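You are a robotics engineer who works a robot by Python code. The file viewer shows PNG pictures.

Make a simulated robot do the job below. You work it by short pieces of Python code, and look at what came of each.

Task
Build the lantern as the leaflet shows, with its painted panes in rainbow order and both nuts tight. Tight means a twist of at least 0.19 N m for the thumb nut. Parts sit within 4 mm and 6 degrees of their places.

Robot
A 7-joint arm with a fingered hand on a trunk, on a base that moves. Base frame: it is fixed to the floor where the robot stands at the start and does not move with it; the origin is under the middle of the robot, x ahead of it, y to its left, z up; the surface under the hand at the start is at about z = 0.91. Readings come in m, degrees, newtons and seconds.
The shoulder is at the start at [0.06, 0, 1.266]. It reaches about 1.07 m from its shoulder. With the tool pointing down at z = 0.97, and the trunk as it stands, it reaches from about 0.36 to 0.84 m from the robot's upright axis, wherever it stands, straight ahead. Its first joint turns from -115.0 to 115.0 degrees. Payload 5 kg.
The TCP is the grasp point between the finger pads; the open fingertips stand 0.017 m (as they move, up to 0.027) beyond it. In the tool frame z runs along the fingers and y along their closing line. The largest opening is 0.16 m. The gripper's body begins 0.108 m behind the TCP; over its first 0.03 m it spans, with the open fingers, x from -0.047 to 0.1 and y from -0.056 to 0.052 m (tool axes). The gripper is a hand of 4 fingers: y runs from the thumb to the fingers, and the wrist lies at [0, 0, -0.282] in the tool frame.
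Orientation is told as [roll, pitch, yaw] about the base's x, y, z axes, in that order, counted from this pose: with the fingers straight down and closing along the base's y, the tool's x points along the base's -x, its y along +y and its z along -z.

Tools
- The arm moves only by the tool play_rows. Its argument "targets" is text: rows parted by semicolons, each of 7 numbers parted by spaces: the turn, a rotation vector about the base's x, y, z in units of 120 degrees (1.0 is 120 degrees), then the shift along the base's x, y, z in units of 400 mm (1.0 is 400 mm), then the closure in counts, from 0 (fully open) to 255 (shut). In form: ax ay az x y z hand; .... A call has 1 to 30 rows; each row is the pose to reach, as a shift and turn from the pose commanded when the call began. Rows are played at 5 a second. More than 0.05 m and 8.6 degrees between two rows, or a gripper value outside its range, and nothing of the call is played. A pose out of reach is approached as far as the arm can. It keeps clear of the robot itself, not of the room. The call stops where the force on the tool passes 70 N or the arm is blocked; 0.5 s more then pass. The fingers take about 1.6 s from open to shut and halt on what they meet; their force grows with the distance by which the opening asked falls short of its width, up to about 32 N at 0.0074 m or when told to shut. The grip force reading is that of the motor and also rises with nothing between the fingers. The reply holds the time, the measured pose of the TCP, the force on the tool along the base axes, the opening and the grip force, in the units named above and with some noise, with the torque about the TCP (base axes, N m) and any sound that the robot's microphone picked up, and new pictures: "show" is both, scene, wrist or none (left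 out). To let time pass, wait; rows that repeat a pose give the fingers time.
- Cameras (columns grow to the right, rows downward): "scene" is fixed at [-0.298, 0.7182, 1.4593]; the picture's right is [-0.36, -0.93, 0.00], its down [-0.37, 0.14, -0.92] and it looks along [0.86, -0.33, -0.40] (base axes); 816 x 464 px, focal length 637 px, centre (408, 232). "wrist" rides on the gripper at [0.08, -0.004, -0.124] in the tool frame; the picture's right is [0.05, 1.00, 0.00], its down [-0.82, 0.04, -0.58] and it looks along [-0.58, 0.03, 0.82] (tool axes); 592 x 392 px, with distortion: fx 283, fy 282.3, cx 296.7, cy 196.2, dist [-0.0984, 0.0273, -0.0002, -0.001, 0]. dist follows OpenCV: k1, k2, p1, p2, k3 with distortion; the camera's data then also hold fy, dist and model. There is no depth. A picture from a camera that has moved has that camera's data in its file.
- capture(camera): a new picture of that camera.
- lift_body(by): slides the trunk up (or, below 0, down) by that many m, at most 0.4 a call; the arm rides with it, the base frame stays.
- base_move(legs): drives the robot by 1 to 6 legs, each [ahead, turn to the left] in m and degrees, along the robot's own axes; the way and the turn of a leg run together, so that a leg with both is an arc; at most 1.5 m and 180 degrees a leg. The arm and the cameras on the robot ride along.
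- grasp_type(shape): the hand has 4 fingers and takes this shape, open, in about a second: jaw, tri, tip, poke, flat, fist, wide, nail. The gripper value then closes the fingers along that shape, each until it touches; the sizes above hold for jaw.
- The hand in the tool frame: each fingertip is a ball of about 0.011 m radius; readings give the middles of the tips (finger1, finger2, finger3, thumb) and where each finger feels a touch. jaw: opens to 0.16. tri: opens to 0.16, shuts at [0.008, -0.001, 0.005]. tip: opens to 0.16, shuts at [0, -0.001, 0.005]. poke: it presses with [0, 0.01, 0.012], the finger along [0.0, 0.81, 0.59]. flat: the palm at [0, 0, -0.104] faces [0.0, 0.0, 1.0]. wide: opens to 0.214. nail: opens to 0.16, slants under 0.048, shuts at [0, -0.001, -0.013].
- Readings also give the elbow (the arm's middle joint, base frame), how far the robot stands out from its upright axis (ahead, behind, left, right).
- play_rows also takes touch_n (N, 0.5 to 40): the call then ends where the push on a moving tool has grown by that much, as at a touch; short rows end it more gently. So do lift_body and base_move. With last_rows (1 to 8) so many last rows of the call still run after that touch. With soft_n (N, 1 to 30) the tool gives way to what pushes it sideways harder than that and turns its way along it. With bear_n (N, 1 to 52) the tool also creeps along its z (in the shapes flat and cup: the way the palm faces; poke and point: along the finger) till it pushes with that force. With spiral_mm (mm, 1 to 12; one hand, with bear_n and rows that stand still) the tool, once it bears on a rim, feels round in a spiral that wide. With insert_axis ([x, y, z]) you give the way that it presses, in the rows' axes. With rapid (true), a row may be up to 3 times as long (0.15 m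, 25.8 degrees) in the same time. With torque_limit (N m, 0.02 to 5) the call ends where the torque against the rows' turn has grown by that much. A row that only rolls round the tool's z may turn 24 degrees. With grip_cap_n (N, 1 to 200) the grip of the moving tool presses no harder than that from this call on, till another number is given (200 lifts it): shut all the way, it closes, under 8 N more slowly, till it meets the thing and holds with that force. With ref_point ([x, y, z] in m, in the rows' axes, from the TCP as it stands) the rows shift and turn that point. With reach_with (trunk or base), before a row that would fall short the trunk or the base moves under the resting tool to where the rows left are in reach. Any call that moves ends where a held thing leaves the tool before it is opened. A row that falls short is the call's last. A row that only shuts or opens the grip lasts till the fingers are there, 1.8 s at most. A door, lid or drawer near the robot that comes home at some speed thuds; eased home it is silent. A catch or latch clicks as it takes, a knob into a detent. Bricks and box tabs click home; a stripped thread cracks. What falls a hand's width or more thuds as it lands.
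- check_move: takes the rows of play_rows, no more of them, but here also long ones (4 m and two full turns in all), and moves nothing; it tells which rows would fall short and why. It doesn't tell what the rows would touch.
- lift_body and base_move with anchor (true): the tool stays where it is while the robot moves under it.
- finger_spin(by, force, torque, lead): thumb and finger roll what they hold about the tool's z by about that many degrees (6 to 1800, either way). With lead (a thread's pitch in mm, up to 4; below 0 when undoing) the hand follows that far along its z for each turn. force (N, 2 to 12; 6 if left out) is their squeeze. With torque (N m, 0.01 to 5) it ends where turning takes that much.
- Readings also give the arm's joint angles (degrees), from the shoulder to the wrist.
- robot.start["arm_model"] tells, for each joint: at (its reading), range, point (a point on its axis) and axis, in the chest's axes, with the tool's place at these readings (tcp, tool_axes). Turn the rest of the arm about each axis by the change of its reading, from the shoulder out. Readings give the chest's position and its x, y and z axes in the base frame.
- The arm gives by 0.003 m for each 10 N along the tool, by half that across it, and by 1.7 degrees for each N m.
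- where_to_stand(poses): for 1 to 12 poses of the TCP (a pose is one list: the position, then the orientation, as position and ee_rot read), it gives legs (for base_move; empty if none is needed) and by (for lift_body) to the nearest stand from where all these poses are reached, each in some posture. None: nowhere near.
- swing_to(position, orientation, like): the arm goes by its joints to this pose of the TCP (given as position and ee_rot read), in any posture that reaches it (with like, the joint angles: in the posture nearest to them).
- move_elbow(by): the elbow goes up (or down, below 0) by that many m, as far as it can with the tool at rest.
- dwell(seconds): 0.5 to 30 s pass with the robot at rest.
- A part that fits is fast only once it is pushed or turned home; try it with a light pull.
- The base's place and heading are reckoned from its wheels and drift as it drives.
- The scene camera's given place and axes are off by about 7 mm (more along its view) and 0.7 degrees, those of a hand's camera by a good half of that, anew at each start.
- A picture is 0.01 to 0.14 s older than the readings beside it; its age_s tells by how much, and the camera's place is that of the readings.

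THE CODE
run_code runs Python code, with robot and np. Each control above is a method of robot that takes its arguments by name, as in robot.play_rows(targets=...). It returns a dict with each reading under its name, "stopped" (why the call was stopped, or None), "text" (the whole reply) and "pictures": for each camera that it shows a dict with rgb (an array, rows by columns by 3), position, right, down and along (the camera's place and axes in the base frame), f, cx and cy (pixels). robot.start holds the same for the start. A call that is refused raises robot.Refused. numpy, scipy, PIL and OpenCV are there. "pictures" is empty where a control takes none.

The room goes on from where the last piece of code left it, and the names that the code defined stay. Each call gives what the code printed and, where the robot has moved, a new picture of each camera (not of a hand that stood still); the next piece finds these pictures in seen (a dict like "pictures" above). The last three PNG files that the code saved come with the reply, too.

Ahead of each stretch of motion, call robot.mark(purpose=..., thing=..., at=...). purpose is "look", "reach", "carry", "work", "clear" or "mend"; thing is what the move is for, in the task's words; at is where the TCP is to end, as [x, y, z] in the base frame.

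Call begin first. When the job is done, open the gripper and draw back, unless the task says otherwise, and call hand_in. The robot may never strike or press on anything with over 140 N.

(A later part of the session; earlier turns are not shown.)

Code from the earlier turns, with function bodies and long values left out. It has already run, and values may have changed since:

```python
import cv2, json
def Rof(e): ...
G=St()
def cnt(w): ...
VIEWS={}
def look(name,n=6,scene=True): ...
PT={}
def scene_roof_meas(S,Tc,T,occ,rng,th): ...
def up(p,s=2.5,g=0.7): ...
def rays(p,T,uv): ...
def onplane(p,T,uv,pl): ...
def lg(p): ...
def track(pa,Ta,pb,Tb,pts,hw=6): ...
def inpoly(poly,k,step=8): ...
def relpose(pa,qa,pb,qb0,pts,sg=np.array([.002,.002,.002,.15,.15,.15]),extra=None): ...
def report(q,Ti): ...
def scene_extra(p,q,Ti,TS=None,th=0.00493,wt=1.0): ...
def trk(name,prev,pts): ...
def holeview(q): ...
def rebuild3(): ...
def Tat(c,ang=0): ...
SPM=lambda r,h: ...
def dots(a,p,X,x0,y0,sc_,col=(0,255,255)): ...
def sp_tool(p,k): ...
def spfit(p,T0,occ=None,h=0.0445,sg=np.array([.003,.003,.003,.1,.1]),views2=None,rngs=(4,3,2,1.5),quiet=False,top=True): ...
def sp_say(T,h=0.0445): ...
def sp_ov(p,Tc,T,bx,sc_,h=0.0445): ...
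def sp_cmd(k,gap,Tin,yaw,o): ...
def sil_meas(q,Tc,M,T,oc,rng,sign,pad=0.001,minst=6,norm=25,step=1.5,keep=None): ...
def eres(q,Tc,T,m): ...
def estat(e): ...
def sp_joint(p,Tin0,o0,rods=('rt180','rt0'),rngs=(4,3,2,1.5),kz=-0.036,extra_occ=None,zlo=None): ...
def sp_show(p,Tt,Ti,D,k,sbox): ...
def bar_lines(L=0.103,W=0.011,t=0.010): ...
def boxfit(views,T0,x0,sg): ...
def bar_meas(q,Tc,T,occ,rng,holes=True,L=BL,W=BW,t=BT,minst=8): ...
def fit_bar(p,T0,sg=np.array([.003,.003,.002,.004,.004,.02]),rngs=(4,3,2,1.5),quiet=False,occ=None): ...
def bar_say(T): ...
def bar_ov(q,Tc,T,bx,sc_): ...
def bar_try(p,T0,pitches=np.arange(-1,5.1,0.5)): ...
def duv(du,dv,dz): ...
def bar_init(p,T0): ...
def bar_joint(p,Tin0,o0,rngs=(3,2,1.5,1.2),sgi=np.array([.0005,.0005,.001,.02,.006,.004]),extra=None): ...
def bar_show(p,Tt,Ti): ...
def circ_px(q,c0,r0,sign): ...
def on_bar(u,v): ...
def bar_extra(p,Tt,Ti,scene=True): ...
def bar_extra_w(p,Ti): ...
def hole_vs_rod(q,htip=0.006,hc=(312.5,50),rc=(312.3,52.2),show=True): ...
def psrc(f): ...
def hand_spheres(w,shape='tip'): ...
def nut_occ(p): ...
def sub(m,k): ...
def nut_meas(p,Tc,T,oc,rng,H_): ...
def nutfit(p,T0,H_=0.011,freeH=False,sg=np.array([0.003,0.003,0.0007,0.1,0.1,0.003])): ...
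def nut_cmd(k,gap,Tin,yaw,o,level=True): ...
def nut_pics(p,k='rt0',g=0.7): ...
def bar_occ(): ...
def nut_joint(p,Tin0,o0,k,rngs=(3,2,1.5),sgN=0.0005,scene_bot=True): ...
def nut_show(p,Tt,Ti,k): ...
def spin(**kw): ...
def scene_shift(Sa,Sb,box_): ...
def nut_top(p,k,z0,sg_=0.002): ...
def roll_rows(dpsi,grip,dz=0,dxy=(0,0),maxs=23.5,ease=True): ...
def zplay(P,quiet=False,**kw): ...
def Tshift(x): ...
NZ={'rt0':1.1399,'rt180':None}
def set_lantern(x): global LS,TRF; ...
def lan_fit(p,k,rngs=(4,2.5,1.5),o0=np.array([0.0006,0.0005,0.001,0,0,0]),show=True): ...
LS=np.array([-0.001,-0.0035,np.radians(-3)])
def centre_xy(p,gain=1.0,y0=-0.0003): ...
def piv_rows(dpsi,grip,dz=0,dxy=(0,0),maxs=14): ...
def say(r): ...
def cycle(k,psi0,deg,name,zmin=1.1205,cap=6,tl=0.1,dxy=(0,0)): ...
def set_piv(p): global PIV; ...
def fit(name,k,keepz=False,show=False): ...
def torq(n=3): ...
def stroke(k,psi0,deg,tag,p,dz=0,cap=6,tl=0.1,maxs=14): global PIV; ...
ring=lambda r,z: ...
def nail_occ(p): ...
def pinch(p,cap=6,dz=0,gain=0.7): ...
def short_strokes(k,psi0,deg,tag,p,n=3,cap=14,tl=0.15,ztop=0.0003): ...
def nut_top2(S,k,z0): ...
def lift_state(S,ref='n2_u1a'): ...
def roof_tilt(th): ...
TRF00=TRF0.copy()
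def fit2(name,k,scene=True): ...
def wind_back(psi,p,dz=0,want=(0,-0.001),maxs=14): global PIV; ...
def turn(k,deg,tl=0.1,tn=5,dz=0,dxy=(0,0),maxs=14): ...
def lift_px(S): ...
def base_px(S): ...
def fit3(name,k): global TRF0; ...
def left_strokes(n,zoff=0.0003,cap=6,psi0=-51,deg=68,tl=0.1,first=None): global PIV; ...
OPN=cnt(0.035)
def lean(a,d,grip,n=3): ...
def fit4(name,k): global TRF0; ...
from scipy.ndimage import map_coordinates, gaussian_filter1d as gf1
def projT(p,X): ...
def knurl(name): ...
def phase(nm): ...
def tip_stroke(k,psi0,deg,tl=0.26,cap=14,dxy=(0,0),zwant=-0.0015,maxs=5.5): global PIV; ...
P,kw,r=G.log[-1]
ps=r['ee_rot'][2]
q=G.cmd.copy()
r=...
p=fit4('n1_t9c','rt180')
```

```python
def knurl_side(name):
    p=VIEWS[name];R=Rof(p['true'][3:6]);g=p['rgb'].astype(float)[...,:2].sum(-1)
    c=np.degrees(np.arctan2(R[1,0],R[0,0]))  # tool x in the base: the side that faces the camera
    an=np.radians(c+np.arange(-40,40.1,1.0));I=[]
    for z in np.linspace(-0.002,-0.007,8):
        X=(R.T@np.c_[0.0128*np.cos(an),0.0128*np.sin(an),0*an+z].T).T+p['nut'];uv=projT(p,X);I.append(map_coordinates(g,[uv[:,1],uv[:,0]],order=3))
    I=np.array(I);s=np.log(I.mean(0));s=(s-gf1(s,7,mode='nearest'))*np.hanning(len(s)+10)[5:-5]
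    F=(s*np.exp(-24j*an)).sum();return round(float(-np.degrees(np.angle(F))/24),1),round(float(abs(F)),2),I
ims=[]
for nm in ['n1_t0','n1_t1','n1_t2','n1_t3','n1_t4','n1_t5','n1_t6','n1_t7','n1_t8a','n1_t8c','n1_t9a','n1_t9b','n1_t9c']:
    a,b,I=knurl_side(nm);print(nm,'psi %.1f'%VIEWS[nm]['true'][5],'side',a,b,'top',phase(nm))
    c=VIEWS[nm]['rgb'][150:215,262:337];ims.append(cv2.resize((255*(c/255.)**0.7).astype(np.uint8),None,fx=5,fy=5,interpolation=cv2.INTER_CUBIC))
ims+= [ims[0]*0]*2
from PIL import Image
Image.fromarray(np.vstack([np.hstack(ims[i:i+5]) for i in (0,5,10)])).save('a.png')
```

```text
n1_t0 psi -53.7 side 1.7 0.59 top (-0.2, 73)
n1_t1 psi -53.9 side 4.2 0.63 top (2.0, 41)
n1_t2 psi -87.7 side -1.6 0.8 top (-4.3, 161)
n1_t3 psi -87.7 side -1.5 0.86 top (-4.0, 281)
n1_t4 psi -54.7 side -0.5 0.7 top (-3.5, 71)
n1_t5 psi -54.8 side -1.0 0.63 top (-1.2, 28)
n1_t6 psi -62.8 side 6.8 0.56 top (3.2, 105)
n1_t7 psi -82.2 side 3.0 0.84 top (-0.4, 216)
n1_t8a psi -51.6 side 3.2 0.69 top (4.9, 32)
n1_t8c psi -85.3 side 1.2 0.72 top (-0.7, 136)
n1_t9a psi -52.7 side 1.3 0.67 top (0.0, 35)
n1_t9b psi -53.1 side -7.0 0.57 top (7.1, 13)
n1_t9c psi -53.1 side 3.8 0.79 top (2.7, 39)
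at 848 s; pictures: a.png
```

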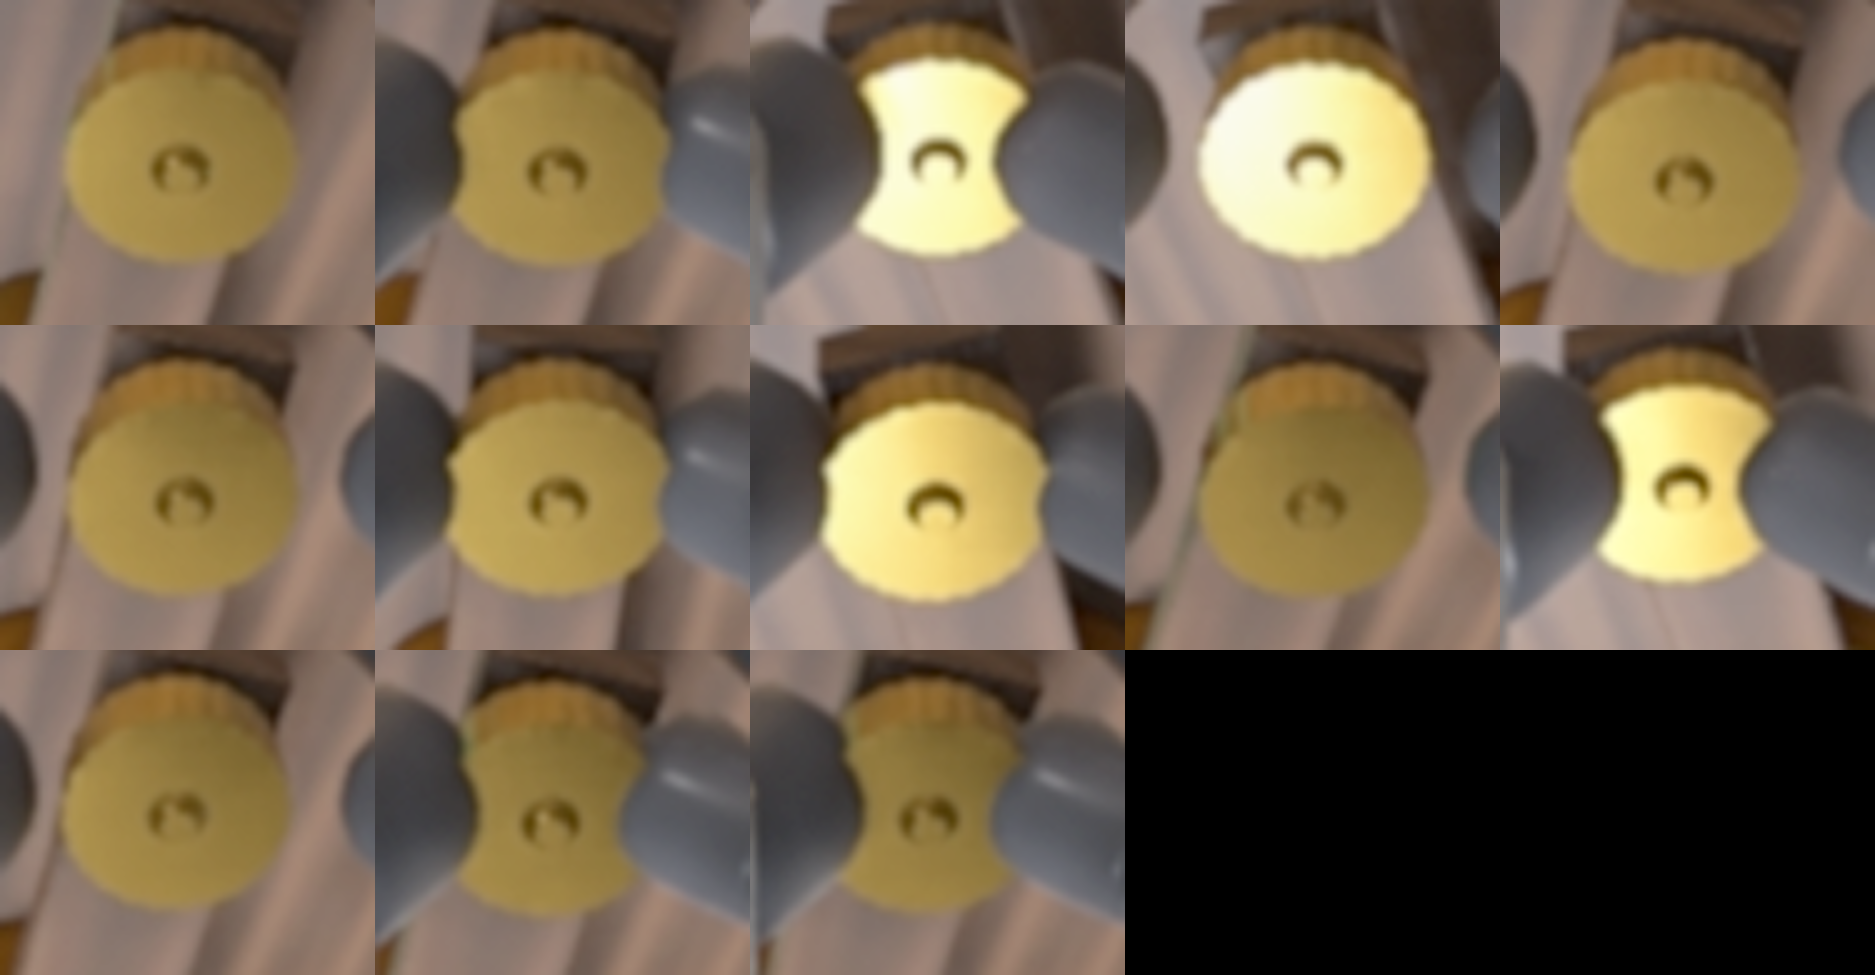

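```python
r=zplay([np.r_[G.cmd,255]]*3,quiet=True,grip_cap_n=9);say(r);print(r['mean force'],r['fingertips'],r.get('touch'))
r=robot.dwell(seconds=0.5);G.last=r;say(r);print(r['mean force'],r['fingertips'],r.get('touch'))
p=fit4('n1_t9d','rt180');print(knurl_side('n1_t9d')[:2]);nut_pics(p,'rt180')
```

```text
t 849.5 pos [0.3393, 0.7404, 1.1355] rot [3.3, -0.2, -53.1] F [0.4, 0.8, 2.1] Mz [0.05, -0.05, -0.02] w 0.0174 gf 8.9 q [-50.5, 39.4, -25.2, 78.2, -5.3, 74.5, 2.8]  
[-0.64, -0.72, 7.46] [[0.0304, 0.0949, 0.0041], [-0.0002, 0.0154, 0.0044], [-0.0301, 0.0944, 0.0041], [-0.0003, -0.0204, 0.0035]] [None, [-0.0006, 0.011, 0.0052], None, [0.0, -0.0127, 0.0036]]
  t 850.0 pos [0.3392, 0.7405, 1.1358] rot [3.4, -0.2, -53.1] F [-0.5, 0.4, 2.0] Mz [-0.03, -0.05, 0.0] w 0.0164 gf 9.3 q [-50.5, 39.3, -25.2, 78.3, -5.4, 74.4, 2.9]  
[-0.26, -0.27, 6.46] [[0.0304, 0.0949, 0.0041], [0.0, 0.0148, 0.0061], [-0.0301, 0.0944, 0.0041], [-0.0003, -0.0204, 0.0035]] [None, [0.0, 0.0103, 0.0053], None, [-0.0002, -0.0132, 0.0042]]
lantern shift mm/deg [-0.41 -3.75] -2.57 nut top z 1.1373 nut in tool [-0.35 -0.64  0.25] true-tcp [ 0.31  0.83  1.83  0.01 -0.09  0.04]
   true [  0.3395   0.7413   1.1376   3.4085  -0.2856 -53.0626]
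(3.6, 0.6)
at 850 s; pictures: scene, wrist, a.png, b.png
```

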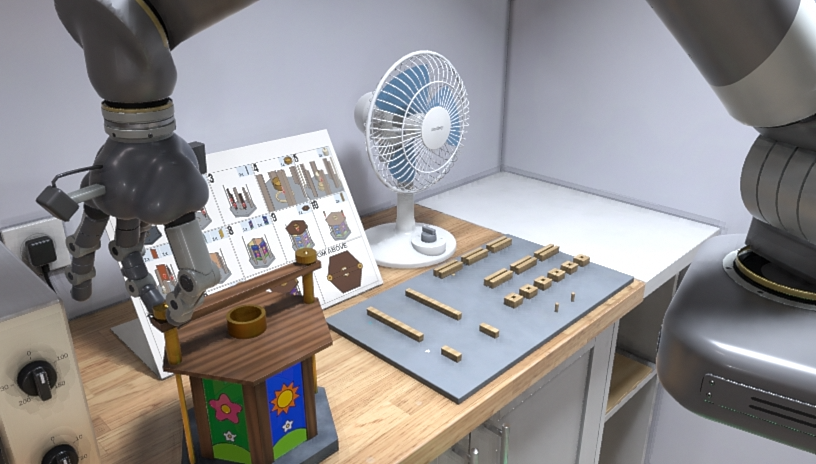

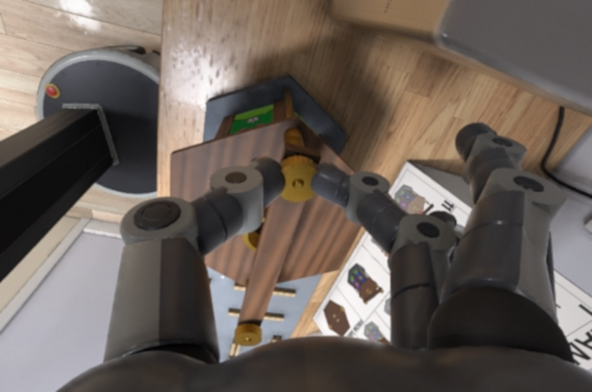

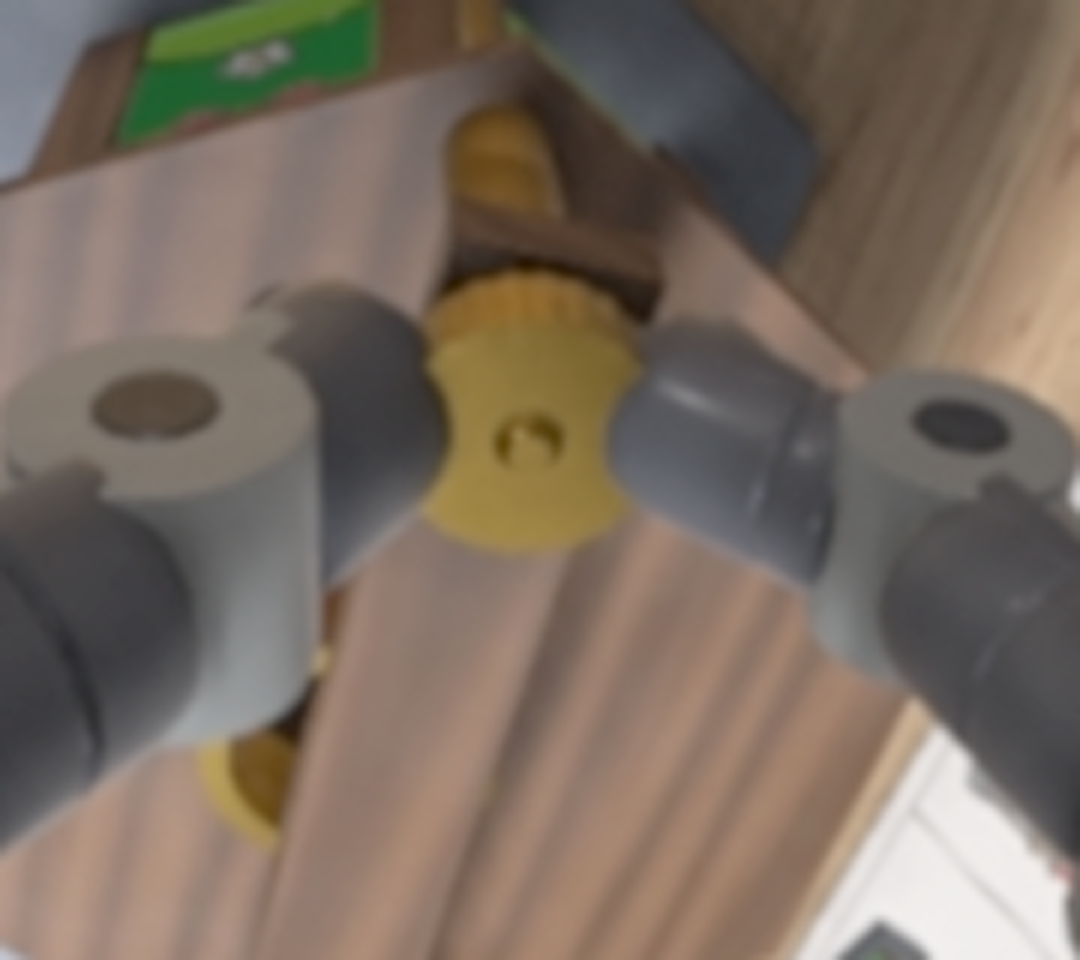

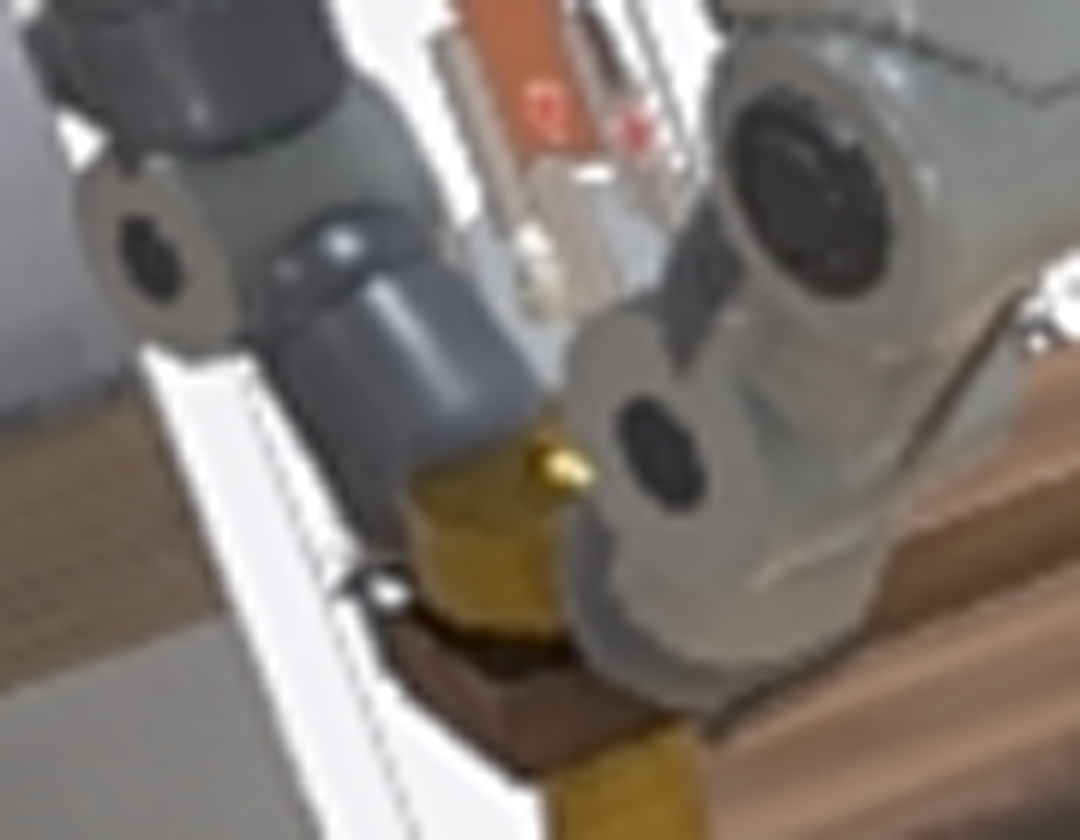

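```python
PIV=np.array([0,-0.0008,0])
def fixcmd():
    P,kw,r=G.log[-1]
    if r['stopped']:
        ps=r['ee_rot'][2];s=np.sign(P[-1,5]-P[0,5]);G.cmd=np.array([np.interp(s*ps,s*P[:,5],P[:,i]) for i in range(6)]);G.cmd[5]=ps
r=turn('rt180',28,tl=0.25,tn=12,maxs=4);print(r['stopped']);fixcmd()
p=fit4('n1_t9e','rt180');print(knurl_side('n1_t9e')[:2]);lift_state(p['S'],'n1_t4');nut_pics(p,'rt180')
```

```text
t 850.9 pos [0.3393, 0.7405, 1.136] rot [3.4, -0.3, -53.1] F [1.0, 1.2, 0.0] Mz [-0.01, -0.03, 0.05] w 0.0158 gf 8.9 q [-50.6, 39.3, -25.2, 78.3, -5.5, 74.5, 2.9] stopped in row 1: the force on the tool changed by as much as was aske 
  turned 0, total 1725 [[0.0304, 0.0949, 0.0041], [-0.0003, 0.0161, 0.006], [-0.0301, 0.0944, 0.0041], [-0.0003, -0.0204, 0.0035]] [None, [0.0008, 0.0106, 0.0061], None, [0.0005, -0.014, 0.0037]]
stopped in row 1: the force on the tool changed by as much as was asked; the commanded pose now lies on the row's line, as far along as the tool got
lantern shift mm/deg [-0.44 -3.7 ] -2.54 nut top z 1.1368 nut in tool [-0.42 -0.91  0.44] true-tcp [ 0.3   1.07  1.34  0.   -0.15  0.04]
   true [  0.3396   0.7416   1.1373   3.4038  -0.4533 -53.0569]
(4.9, 0.83)
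[('roofL', [0.24, -0.05]), ('chim', [0.25, -0.07]), ('roofR', [0.18, -0.03]), ('flower', [0.24, -0.22]), ('sun', [0.18, -0.17]), ('baseR', [0.16, -0.09])]
at 851 s; pictures: scene, wrist, a.png, b.png
```

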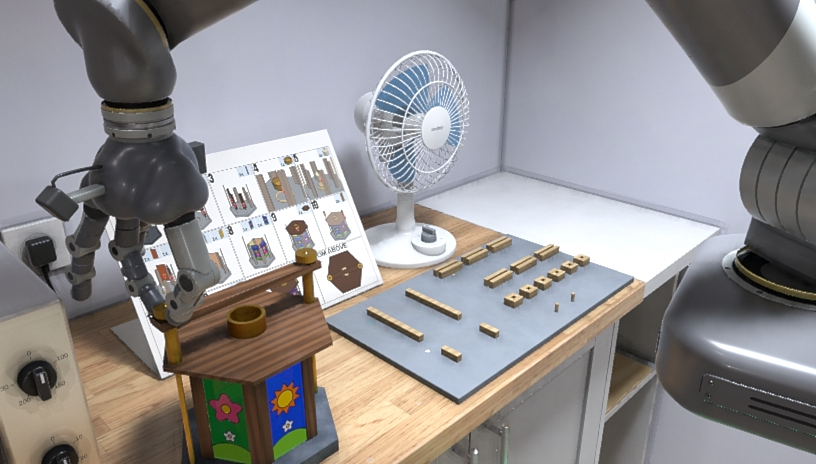

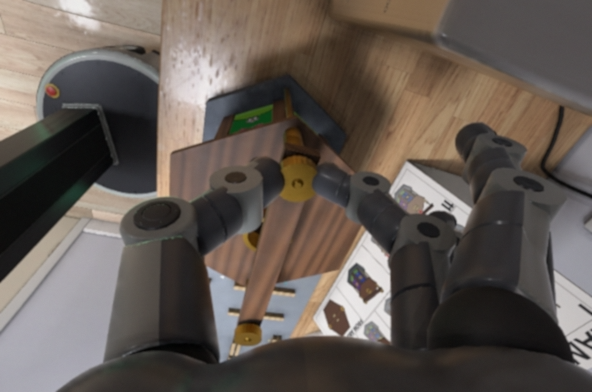

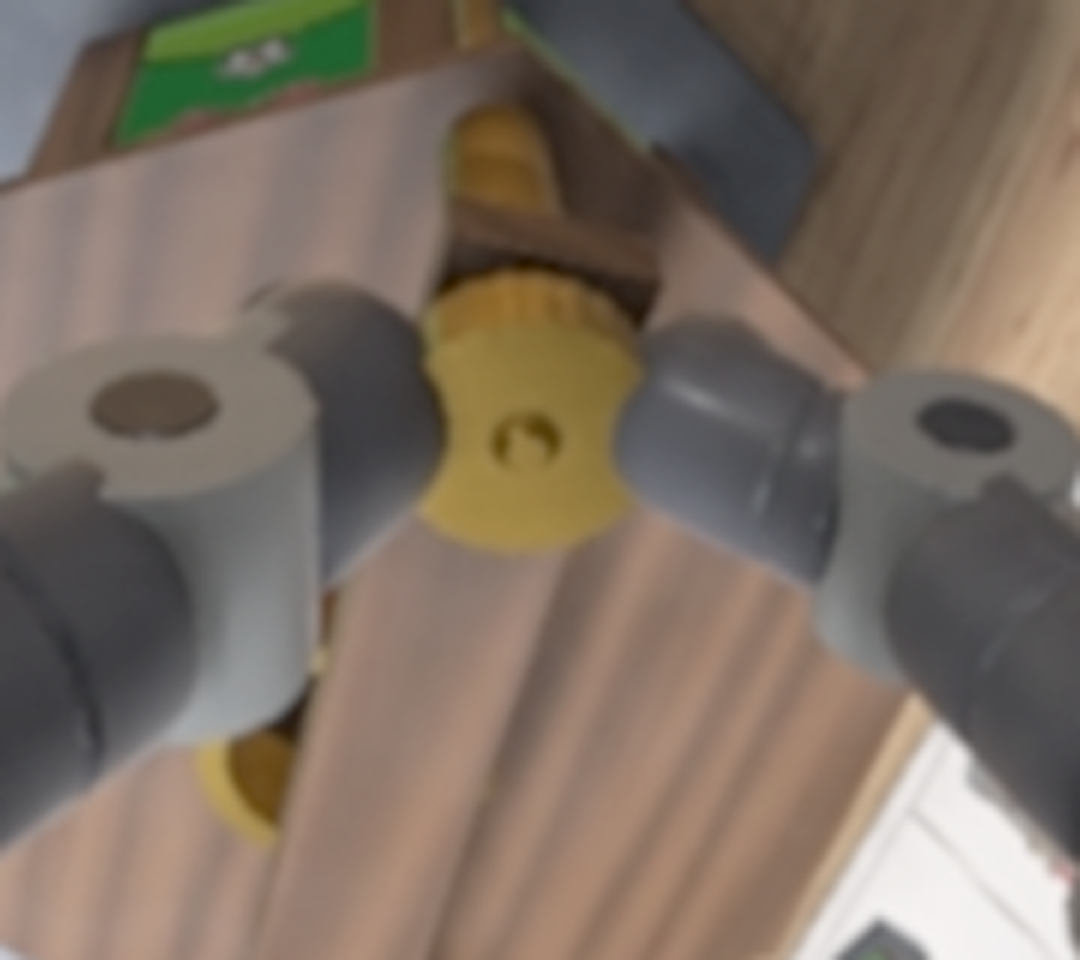

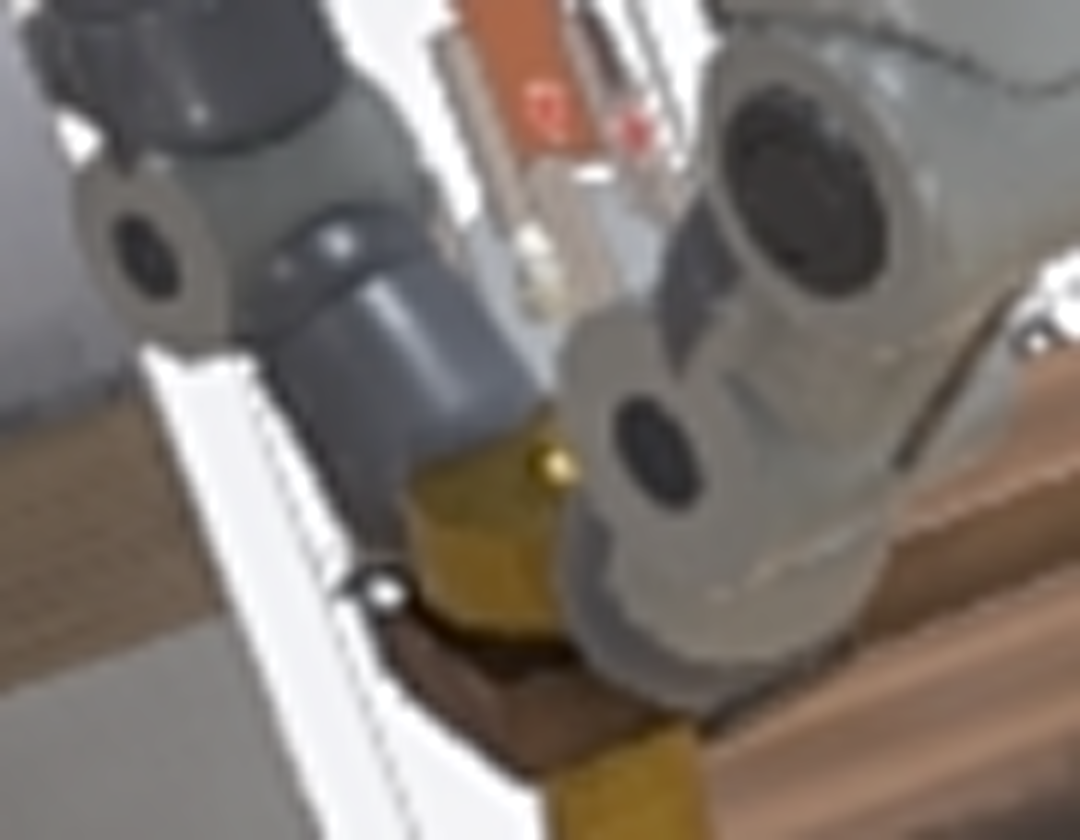

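```python
print(G.cmd)
r=zplay([np.r_[G.cmd,OPN]],quiet=True);say(r)
r=zplay(piv_rows(-69-G.cmd[5],OPN,0,(0,0),maxs=8),quiet=True,touch_n=3.5);say(r);fixcmd()
p=fit4('n1_t10a','rt180');print(knurl_side('n1_t10a')[:2],G.cmd);lift_state(p['S'],'n1_t4')
```

```text
[  0.33879255   0.74040622   1.1331       0.           0.
 -53.1       ]
  t 852.4 pos [0.3391, 0.741, 1.1356] rot [3.4, -0.3, -53.1] F [0.7, 0.1, 0.2] Mz [0.0, 0.0, 0.01] w 0.0332 gf 0.1 q [-50.6, 39.3, -25.2, 78.3, -5.4, 74.4, 2.9]  
  t 853.5 pos [0.3391, 0.7405, 1.1358] rot [3.4, -0.2, -68.9] F [0.3, 0.0, -0.2] Mz [0.01, 0.0, 0.02] w 0.0338 gf 0.1 q [-52.9, 40.4, -28.9, 77.6, -3.9, 76.0, 17.1]  
lantern shift mm/deg [-0.4  -3.76] -2.68 nut top z 1.1374 nut in tool [-0.59 -0.33 -0.12] true-tcp [ 0.39  0.91  1.5   0.01 -0.02  0.04]
   true [  0.3395   0.7414   1.1373   3.4106  -0.217  -68.8631]
(5.1, 0.79) [  0.33889967   0.74021257   1.1331       0.           0.
 -69.        ]
[('roofL', [0.24, -0.05]), ('chim', [0.22, -0.1]), ('roofR', [0.16, -0.06]), ('flower', [0.24, -0.24]), ('sun', [0.16, -0.17]), ('baseR', [0.19, -0.09])]
at 853 s; pictures: scene, wrist
```

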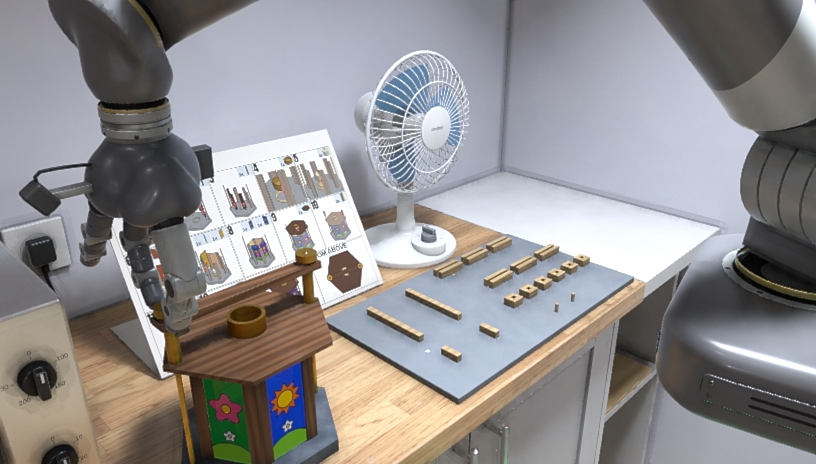

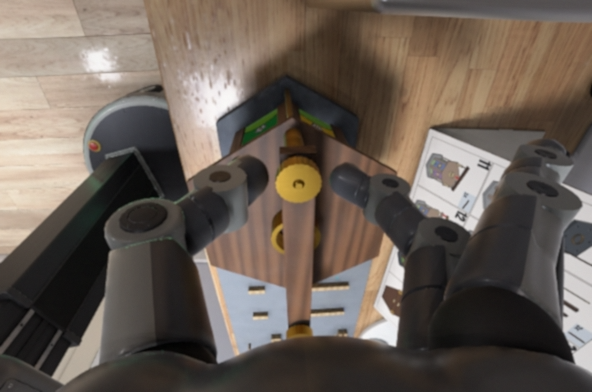

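```python
G.cmd[2]=1.1358
q=G.cmd.copy();q[2]-=0.0017;q[:2]+=(Rof([0,0,q[5]])@np.r_[-0.0004,0.0002,0])[:2]
r=zplay([np.r_[q,OPN],np.r_[q,OPN],np.r_[q,255]],quiet=True,grip_cap_n=14);say(r)
print(r['mean force'],r['fingertips'],r.get('touch'))
gap=lambda r:r['fingertips'][1][1]-r['fingertips'][3][1]
p=fit4('n1_t10b','rt180');print(knurl_side('n1_t10b')[:2],gap(r))
if gap(r)>0.040 and np.linalg.norm(r['force'])<3.5 and r['grip_width']<0.0245:
    r=turn('rt180',26,tl=0.22,tn=5,maxs=4);print(r['stopped']);fixcmd()
    torq(2)
    p=fit4('n1_t10c','rt180');print(knurl_side('n1_t10c')[:2]);lift_state(p['S'],'n1_t4')
nut_pics(p,'rt180')
```

```text
t 855.4 pos [0.3385, 0.742, 1.1348] rot [3.4, -0.3, -68.8] F [-2.3, -0.1, -0.1] Mz [0.01, 0.02, 0.05] w 0.0203 gf 14.7 q [-52.8, 40.6, -28.8, 77.6, -3.7, 75.8, 17.1]  
[-1.01, -0.23, 0.03] [[0.0306, 0.1118, -0.0045], [0.0003, 0.0194, 0.0058], [-0.0295, 0.1106, -0.0035], [-0.0002, -0.0245, 0.0038]] [None, [-0.0027, 0.0122, 0.0057], None, [-0.0016, -0.0142, 0.0048]]
lantern shift mm/deg [-0.39 -3.82] -2.59 nut top z 1.1374 nut in tool [-1.56 -0.27 -2.42] true-tcp [ 0.59  0.2   0.16 -0.01  0.06  0.05]
   true [  0.3391   0.7422   1.135    3.3866  -0.2437 -68.75  ]
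(4.8, 0.67) 0.0439
  t 857.0 pos [0.3369, 0.7474, 1.1379] rot [3.3, 0.1, -81.1] F [-0.7, 7.2, -0.7] Mz [0.02, 0.0, 0.01] w 0.0146 gf 14.5 q [-54.3, 42.0, -31.5, 75.4, -2.7, 78.4, 27.9] stopped in row 6: the force on the tool changed by as much as was aske 
  turned 12, total 1737 [[0.0302, 0.0941, 0.0042], [-0.0003, 0.0135, 0.0047], [-0.0301, 0.0945, 0.0049], [-0.0002, -0.0169, 0.0013]] [None, [-0.0025, 0.0092, 0.0044], None, [-0.0015, -0.0108, 0.0029]]
stopped in row 6: the force on the tool changed by as much as was asked; the commanded pose now lies on the row's line, as far along as the tool got
torques [[0.04, 0.02, 0.01], [0.09, 0.03, -0.07]] mean Mz -0.030 F [-1.91, 9.36, 0.76] gf 14.2 w 0.0137
lantern shift mm/deg [-1.18 -6.63] -1.26 nut top z 1.1375 nut in tool [-13.05  -1.31   1.57] true-tcp [ 0.01  0.78 -0.04  0.01 -0.01  0.03]
   true [  0.3358   0.75     1.1392   3.314    0.091  -81.1659]
(-0.3, 1.56)
[('roofL', [3.1, -0.0]), ('chim', [2.57, -0.18]), ('roofR', [1.29, -0.21]), ('flower', [3.37, -0.25]), ('sun', [3.2, -0.68]), ('baseR', [2.37, -0.82])]
at 858 s; pictures: scene, wrist, a.png, b.png
```

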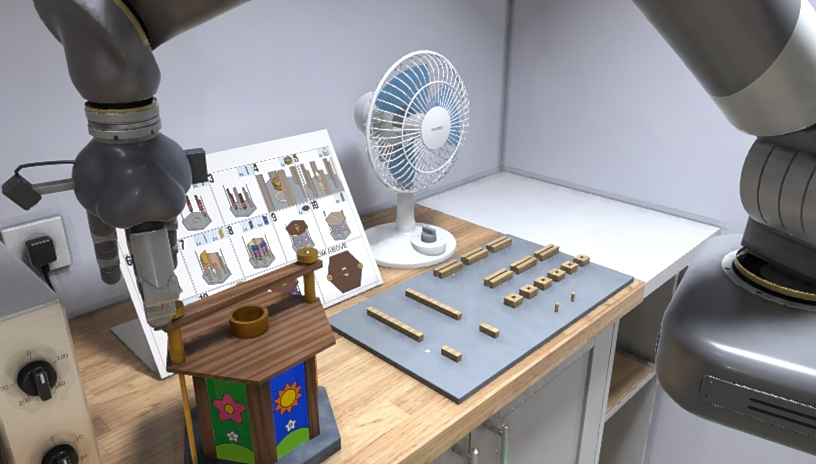

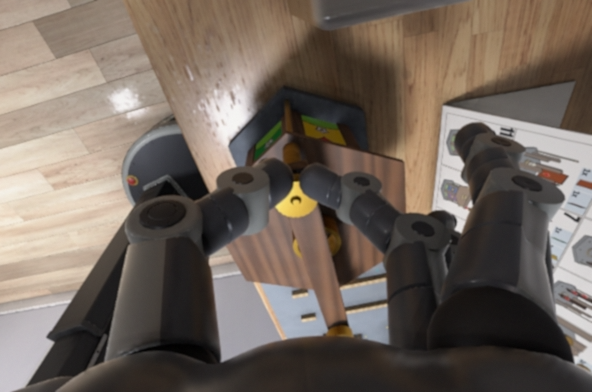

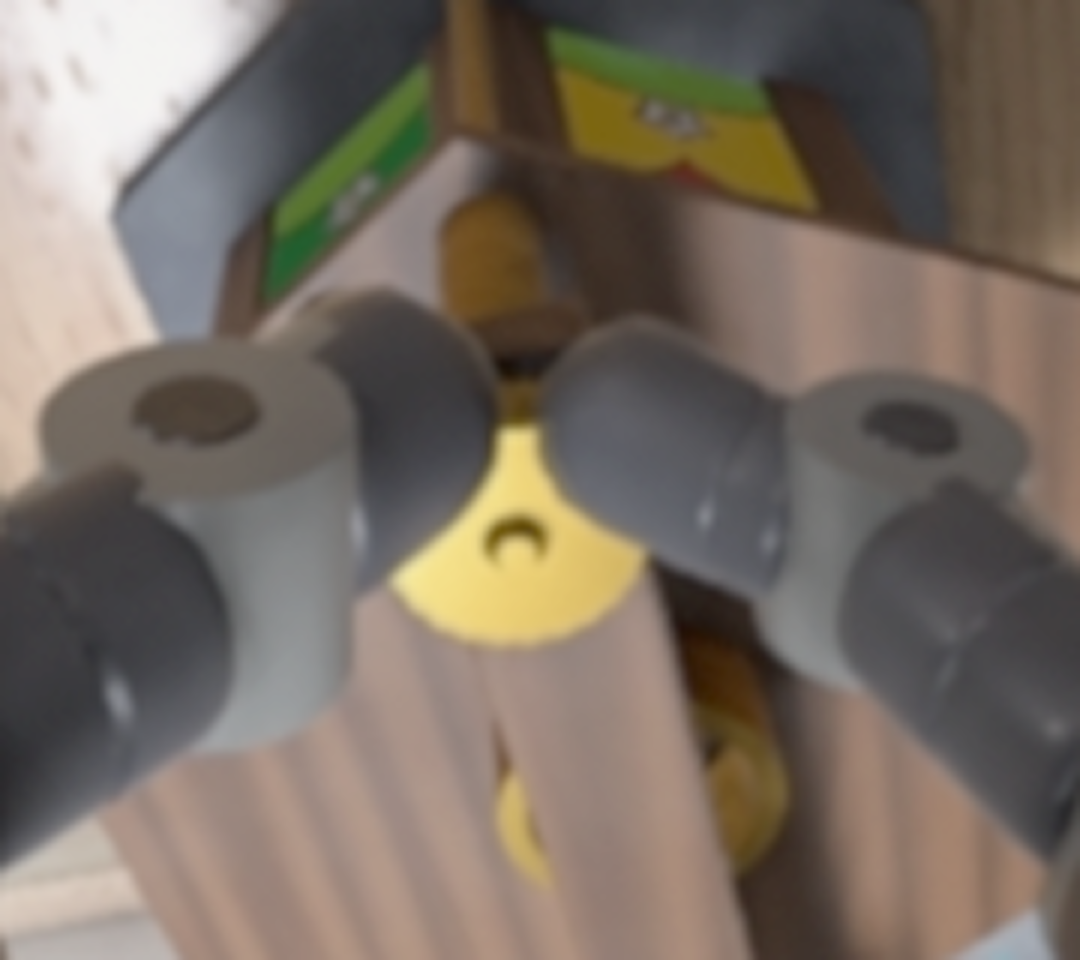

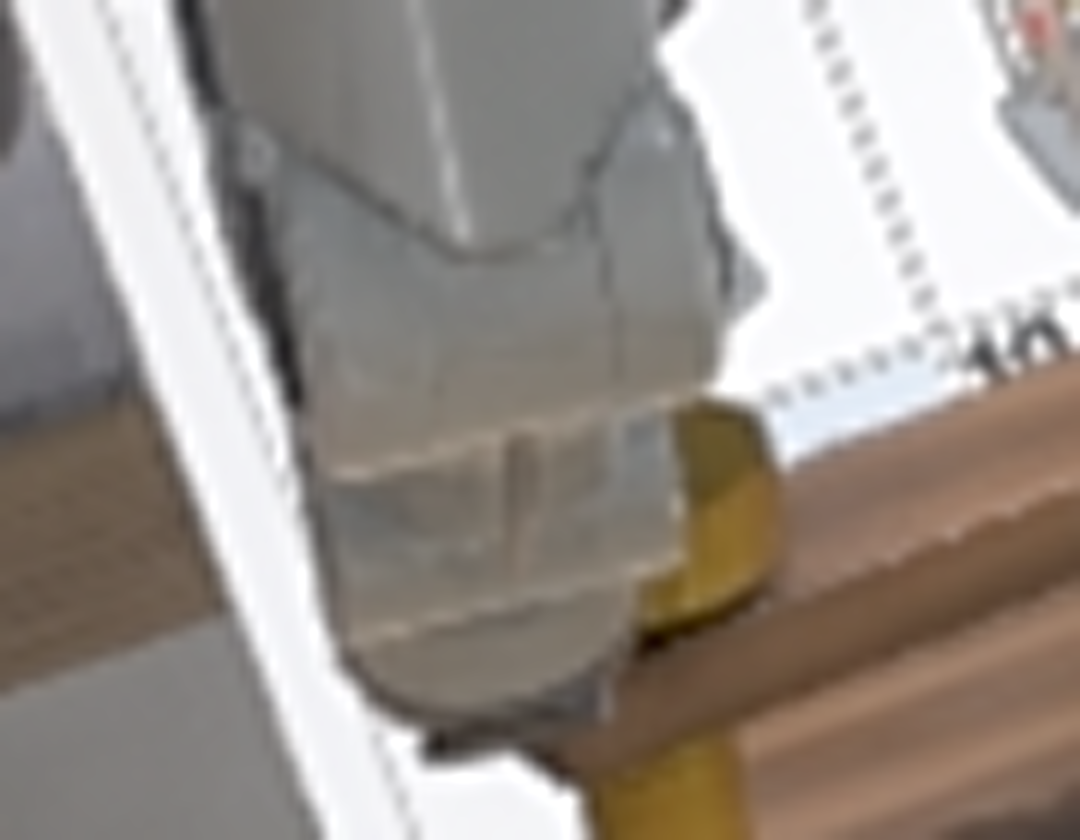

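```python
robot.mark(purpose='mend',thing='left thumb nut: pinch slipped, regrip',at=[0.339,0.738,1.136])
r=zplay([np.r_[G.cmd,cnt(0.040)]],quiet=True);say(r);print(r['fingertips'],r.get('touch'))
LSG=np.array([-0.0012,-0.0066,np.radians(-1.3)]);NZ['rt180']=1.1372
p=look('n1_t11');TRF0=TRF00.copy();set_lantern(LSG);lan_fit(p,'rt180',show=False);lan_fit(p,'rt180',show=True);print(p['true'],LS,PT['rt180'],PT['rt0'],G.cmd)
```

```text
t 860.4 pos [0.3357, 0.7502, 1.1395] rot [3.1, 0.3, -81.4] F [0.3, -0.2, 0.1] Mz [0.0, 0.0, -0.03] w 0.0406 gf 0.1 q [-54.4, 42.2, -31.4, 75.1, -2.6, 78.5, 28.2]  
[[0.0296, 0.124, -0.0147], [0.0002, 0.0312, 0.0059], [-0.0297, 0.124, -0.015], [-0.0001, -0.033, 0.0033]] None
lantern shift mm/deg [-1.83 -6.08] -1.11 nut top z 1.1374 nut in tool [-11.92  -2.13   2.23] true-tcp [ 0.26 -0.78  0.3  -0.02  0.09  0.07]
lantern shift mm/deg [-1.83 -6.08] -1.11 nut top z 1.1374 nut in tool [-11.92  -2.13   2.22] true-tcp [ 0.26 -0.77  0.31 -0.02  0.09  0.07]
   {'e2': (44, -0.11, 0.18), 'e3': (13, 0.05, 0.06), 'e4': (8, -0.2, 0.2), 'ro': (28, 0.01, 0.25), 'ri': (15, -0.21, 0.31), 'st0': (10, -0.18, 0.28), 'st2': (4, -0.48, 0.48), 'st3': (32, -0.15, 0.15), 'sb3': (34, 0.14, 0.2), 'st4': (33, -0.07, 0.1), 'sb4': (33, -0.14, 0.19), 'st5': (13, -0.41, 0.46), 'sro': (66, 0.01, 0.31), 'n': (50, -0.17, 0.17), 'sn': (11, -0.2, 0.2)}
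[  0.33595967   0.74942574   1.1398095    3.08262641   0.38582379
 -81.33209204] [-0.00182656 -0.00607623 -0.01941029] [0.33576623 0.73735855 1.13829457] [0.41484197 0.57820957 1.13829457] [  0.3392729    0.73974783   1.1341       0.           0.
 -81.1       ]
at 860 s; pictures: scene, wrist, c.png
```

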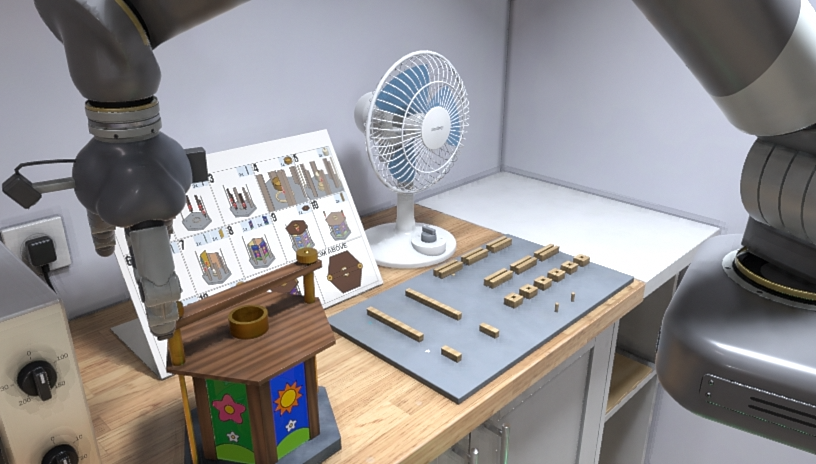

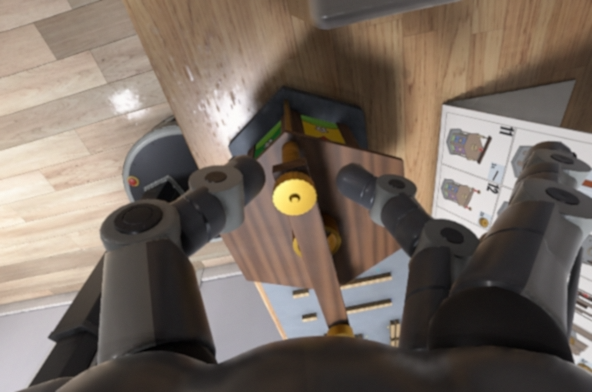

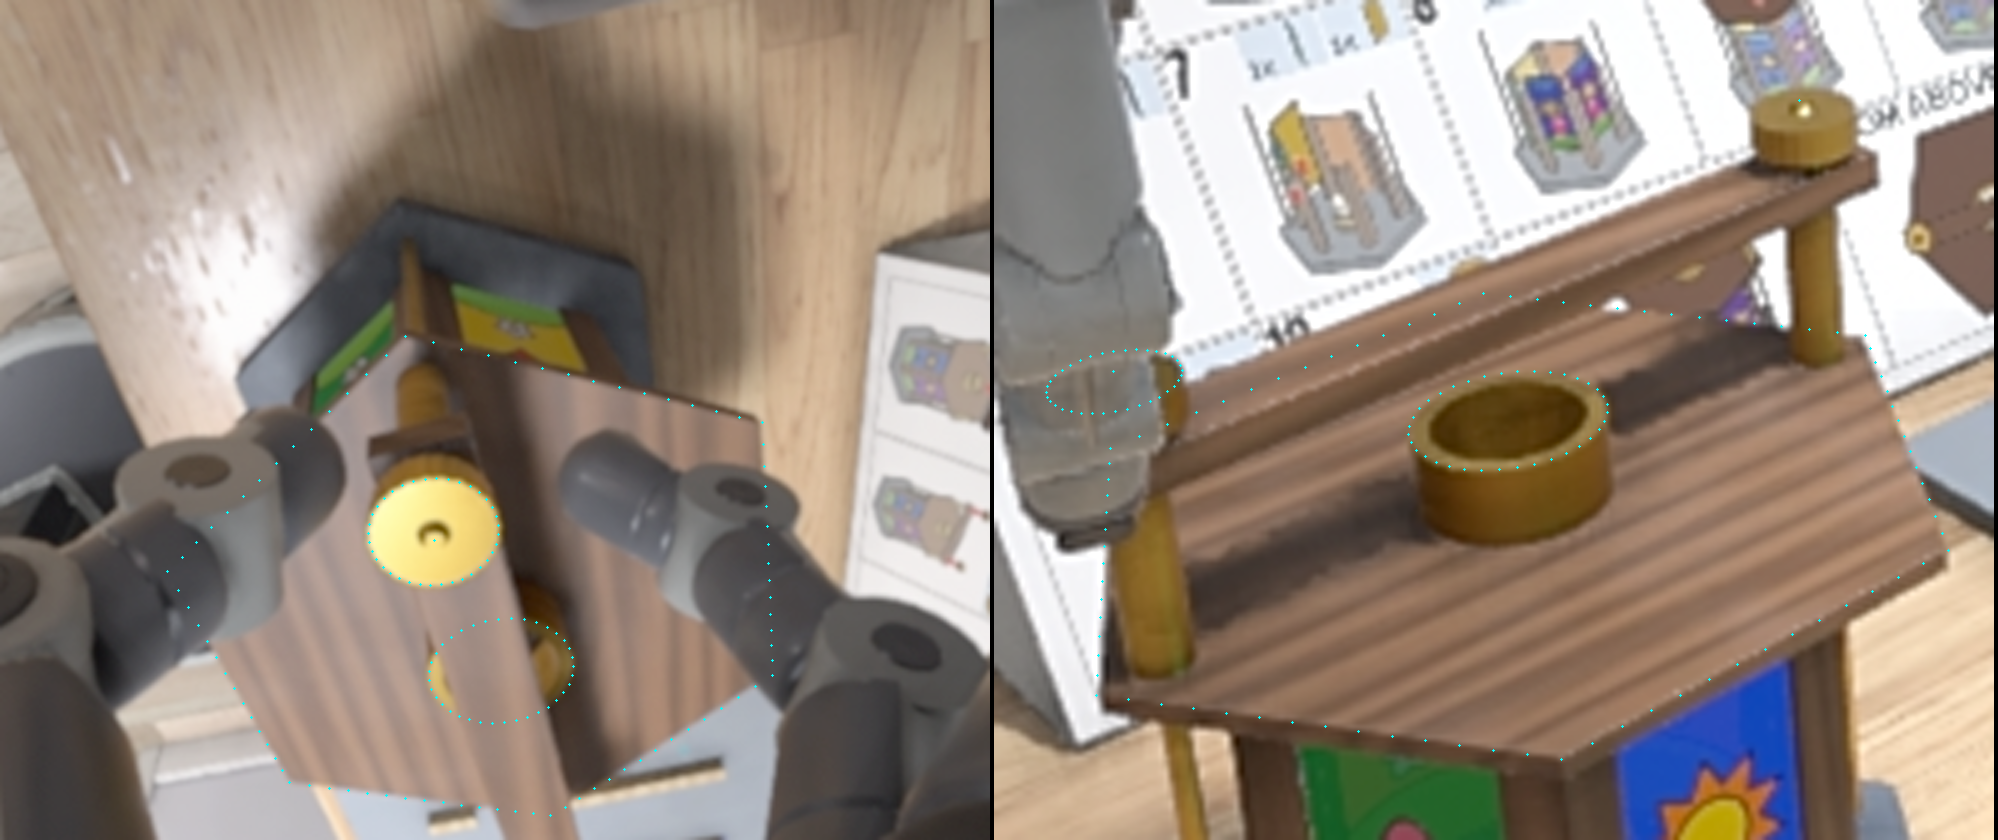

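```python
LSG=LS.copy();print(knurl_side('n1_t11')[:2],phase('n1_t11'))
for P,kw,r in G.log:
    if r['time']>540 and r['stopped']: print(round(r['time'],1),np.round(P[-1],4),kw,r['position'],r['ee_rot'],r['force'],r['torque'],r['grip_width'],r['stopped'][:60])
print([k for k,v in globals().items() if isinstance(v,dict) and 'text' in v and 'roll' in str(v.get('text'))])
print(robot.start['text'])
print([m for m in dir(robot) if not m.startswith('_')])
```

```text
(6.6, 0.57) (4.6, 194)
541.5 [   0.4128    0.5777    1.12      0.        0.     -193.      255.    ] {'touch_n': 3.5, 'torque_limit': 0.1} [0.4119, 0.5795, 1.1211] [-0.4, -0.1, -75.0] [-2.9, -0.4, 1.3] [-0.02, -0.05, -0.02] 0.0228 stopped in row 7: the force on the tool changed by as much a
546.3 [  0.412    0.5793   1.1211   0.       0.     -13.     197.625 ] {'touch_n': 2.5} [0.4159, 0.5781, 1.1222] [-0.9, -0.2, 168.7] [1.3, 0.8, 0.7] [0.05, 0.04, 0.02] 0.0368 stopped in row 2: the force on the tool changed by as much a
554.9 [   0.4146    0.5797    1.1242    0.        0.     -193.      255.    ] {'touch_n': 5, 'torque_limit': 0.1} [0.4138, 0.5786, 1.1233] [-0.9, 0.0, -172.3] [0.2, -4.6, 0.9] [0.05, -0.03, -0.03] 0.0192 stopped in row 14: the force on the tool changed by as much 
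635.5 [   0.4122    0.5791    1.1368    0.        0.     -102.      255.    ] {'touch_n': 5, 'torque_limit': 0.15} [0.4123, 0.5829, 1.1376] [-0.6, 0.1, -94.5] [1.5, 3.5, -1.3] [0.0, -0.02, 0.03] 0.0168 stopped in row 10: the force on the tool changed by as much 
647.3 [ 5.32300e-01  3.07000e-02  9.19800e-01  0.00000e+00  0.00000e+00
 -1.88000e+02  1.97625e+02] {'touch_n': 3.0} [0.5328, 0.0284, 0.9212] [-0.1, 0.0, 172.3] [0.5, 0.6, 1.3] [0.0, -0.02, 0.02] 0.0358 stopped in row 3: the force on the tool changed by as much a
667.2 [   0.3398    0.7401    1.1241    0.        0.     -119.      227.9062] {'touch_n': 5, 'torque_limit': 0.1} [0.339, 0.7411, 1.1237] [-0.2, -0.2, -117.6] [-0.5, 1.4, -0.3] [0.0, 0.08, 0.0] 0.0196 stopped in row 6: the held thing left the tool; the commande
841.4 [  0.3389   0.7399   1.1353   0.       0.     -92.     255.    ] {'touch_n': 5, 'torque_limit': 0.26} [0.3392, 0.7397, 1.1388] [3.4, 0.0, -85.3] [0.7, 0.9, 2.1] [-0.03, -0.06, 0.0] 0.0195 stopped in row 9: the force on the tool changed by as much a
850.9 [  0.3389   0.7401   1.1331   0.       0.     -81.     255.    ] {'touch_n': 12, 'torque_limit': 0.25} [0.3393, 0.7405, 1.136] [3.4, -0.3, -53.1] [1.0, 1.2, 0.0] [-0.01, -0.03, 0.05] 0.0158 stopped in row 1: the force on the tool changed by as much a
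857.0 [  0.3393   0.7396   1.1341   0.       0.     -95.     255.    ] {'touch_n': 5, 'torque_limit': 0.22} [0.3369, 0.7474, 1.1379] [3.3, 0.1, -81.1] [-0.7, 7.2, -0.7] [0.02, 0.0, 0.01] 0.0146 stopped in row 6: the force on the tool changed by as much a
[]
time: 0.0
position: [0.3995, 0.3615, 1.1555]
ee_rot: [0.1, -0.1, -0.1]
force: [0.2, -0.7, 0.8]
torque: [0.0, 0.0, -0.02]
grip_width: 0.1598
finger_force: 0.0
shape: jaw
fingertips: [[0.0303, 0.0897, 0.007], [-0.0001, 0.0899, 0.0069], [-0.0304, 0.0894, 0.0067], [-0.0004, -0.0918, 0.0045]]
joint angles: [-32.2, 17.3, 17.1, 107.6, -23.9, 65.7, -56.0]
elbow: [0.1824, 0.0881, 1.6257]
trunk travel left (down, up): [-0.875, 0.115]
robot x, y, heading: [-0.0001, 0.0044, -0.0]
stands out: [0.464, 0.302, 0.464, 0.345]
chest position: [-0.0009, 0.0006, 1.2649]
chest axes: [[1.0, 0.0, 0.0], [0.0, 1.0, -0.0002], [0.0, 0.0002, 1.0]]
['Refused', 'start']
at 860 s; pictures: none, as the robot has not moved
```

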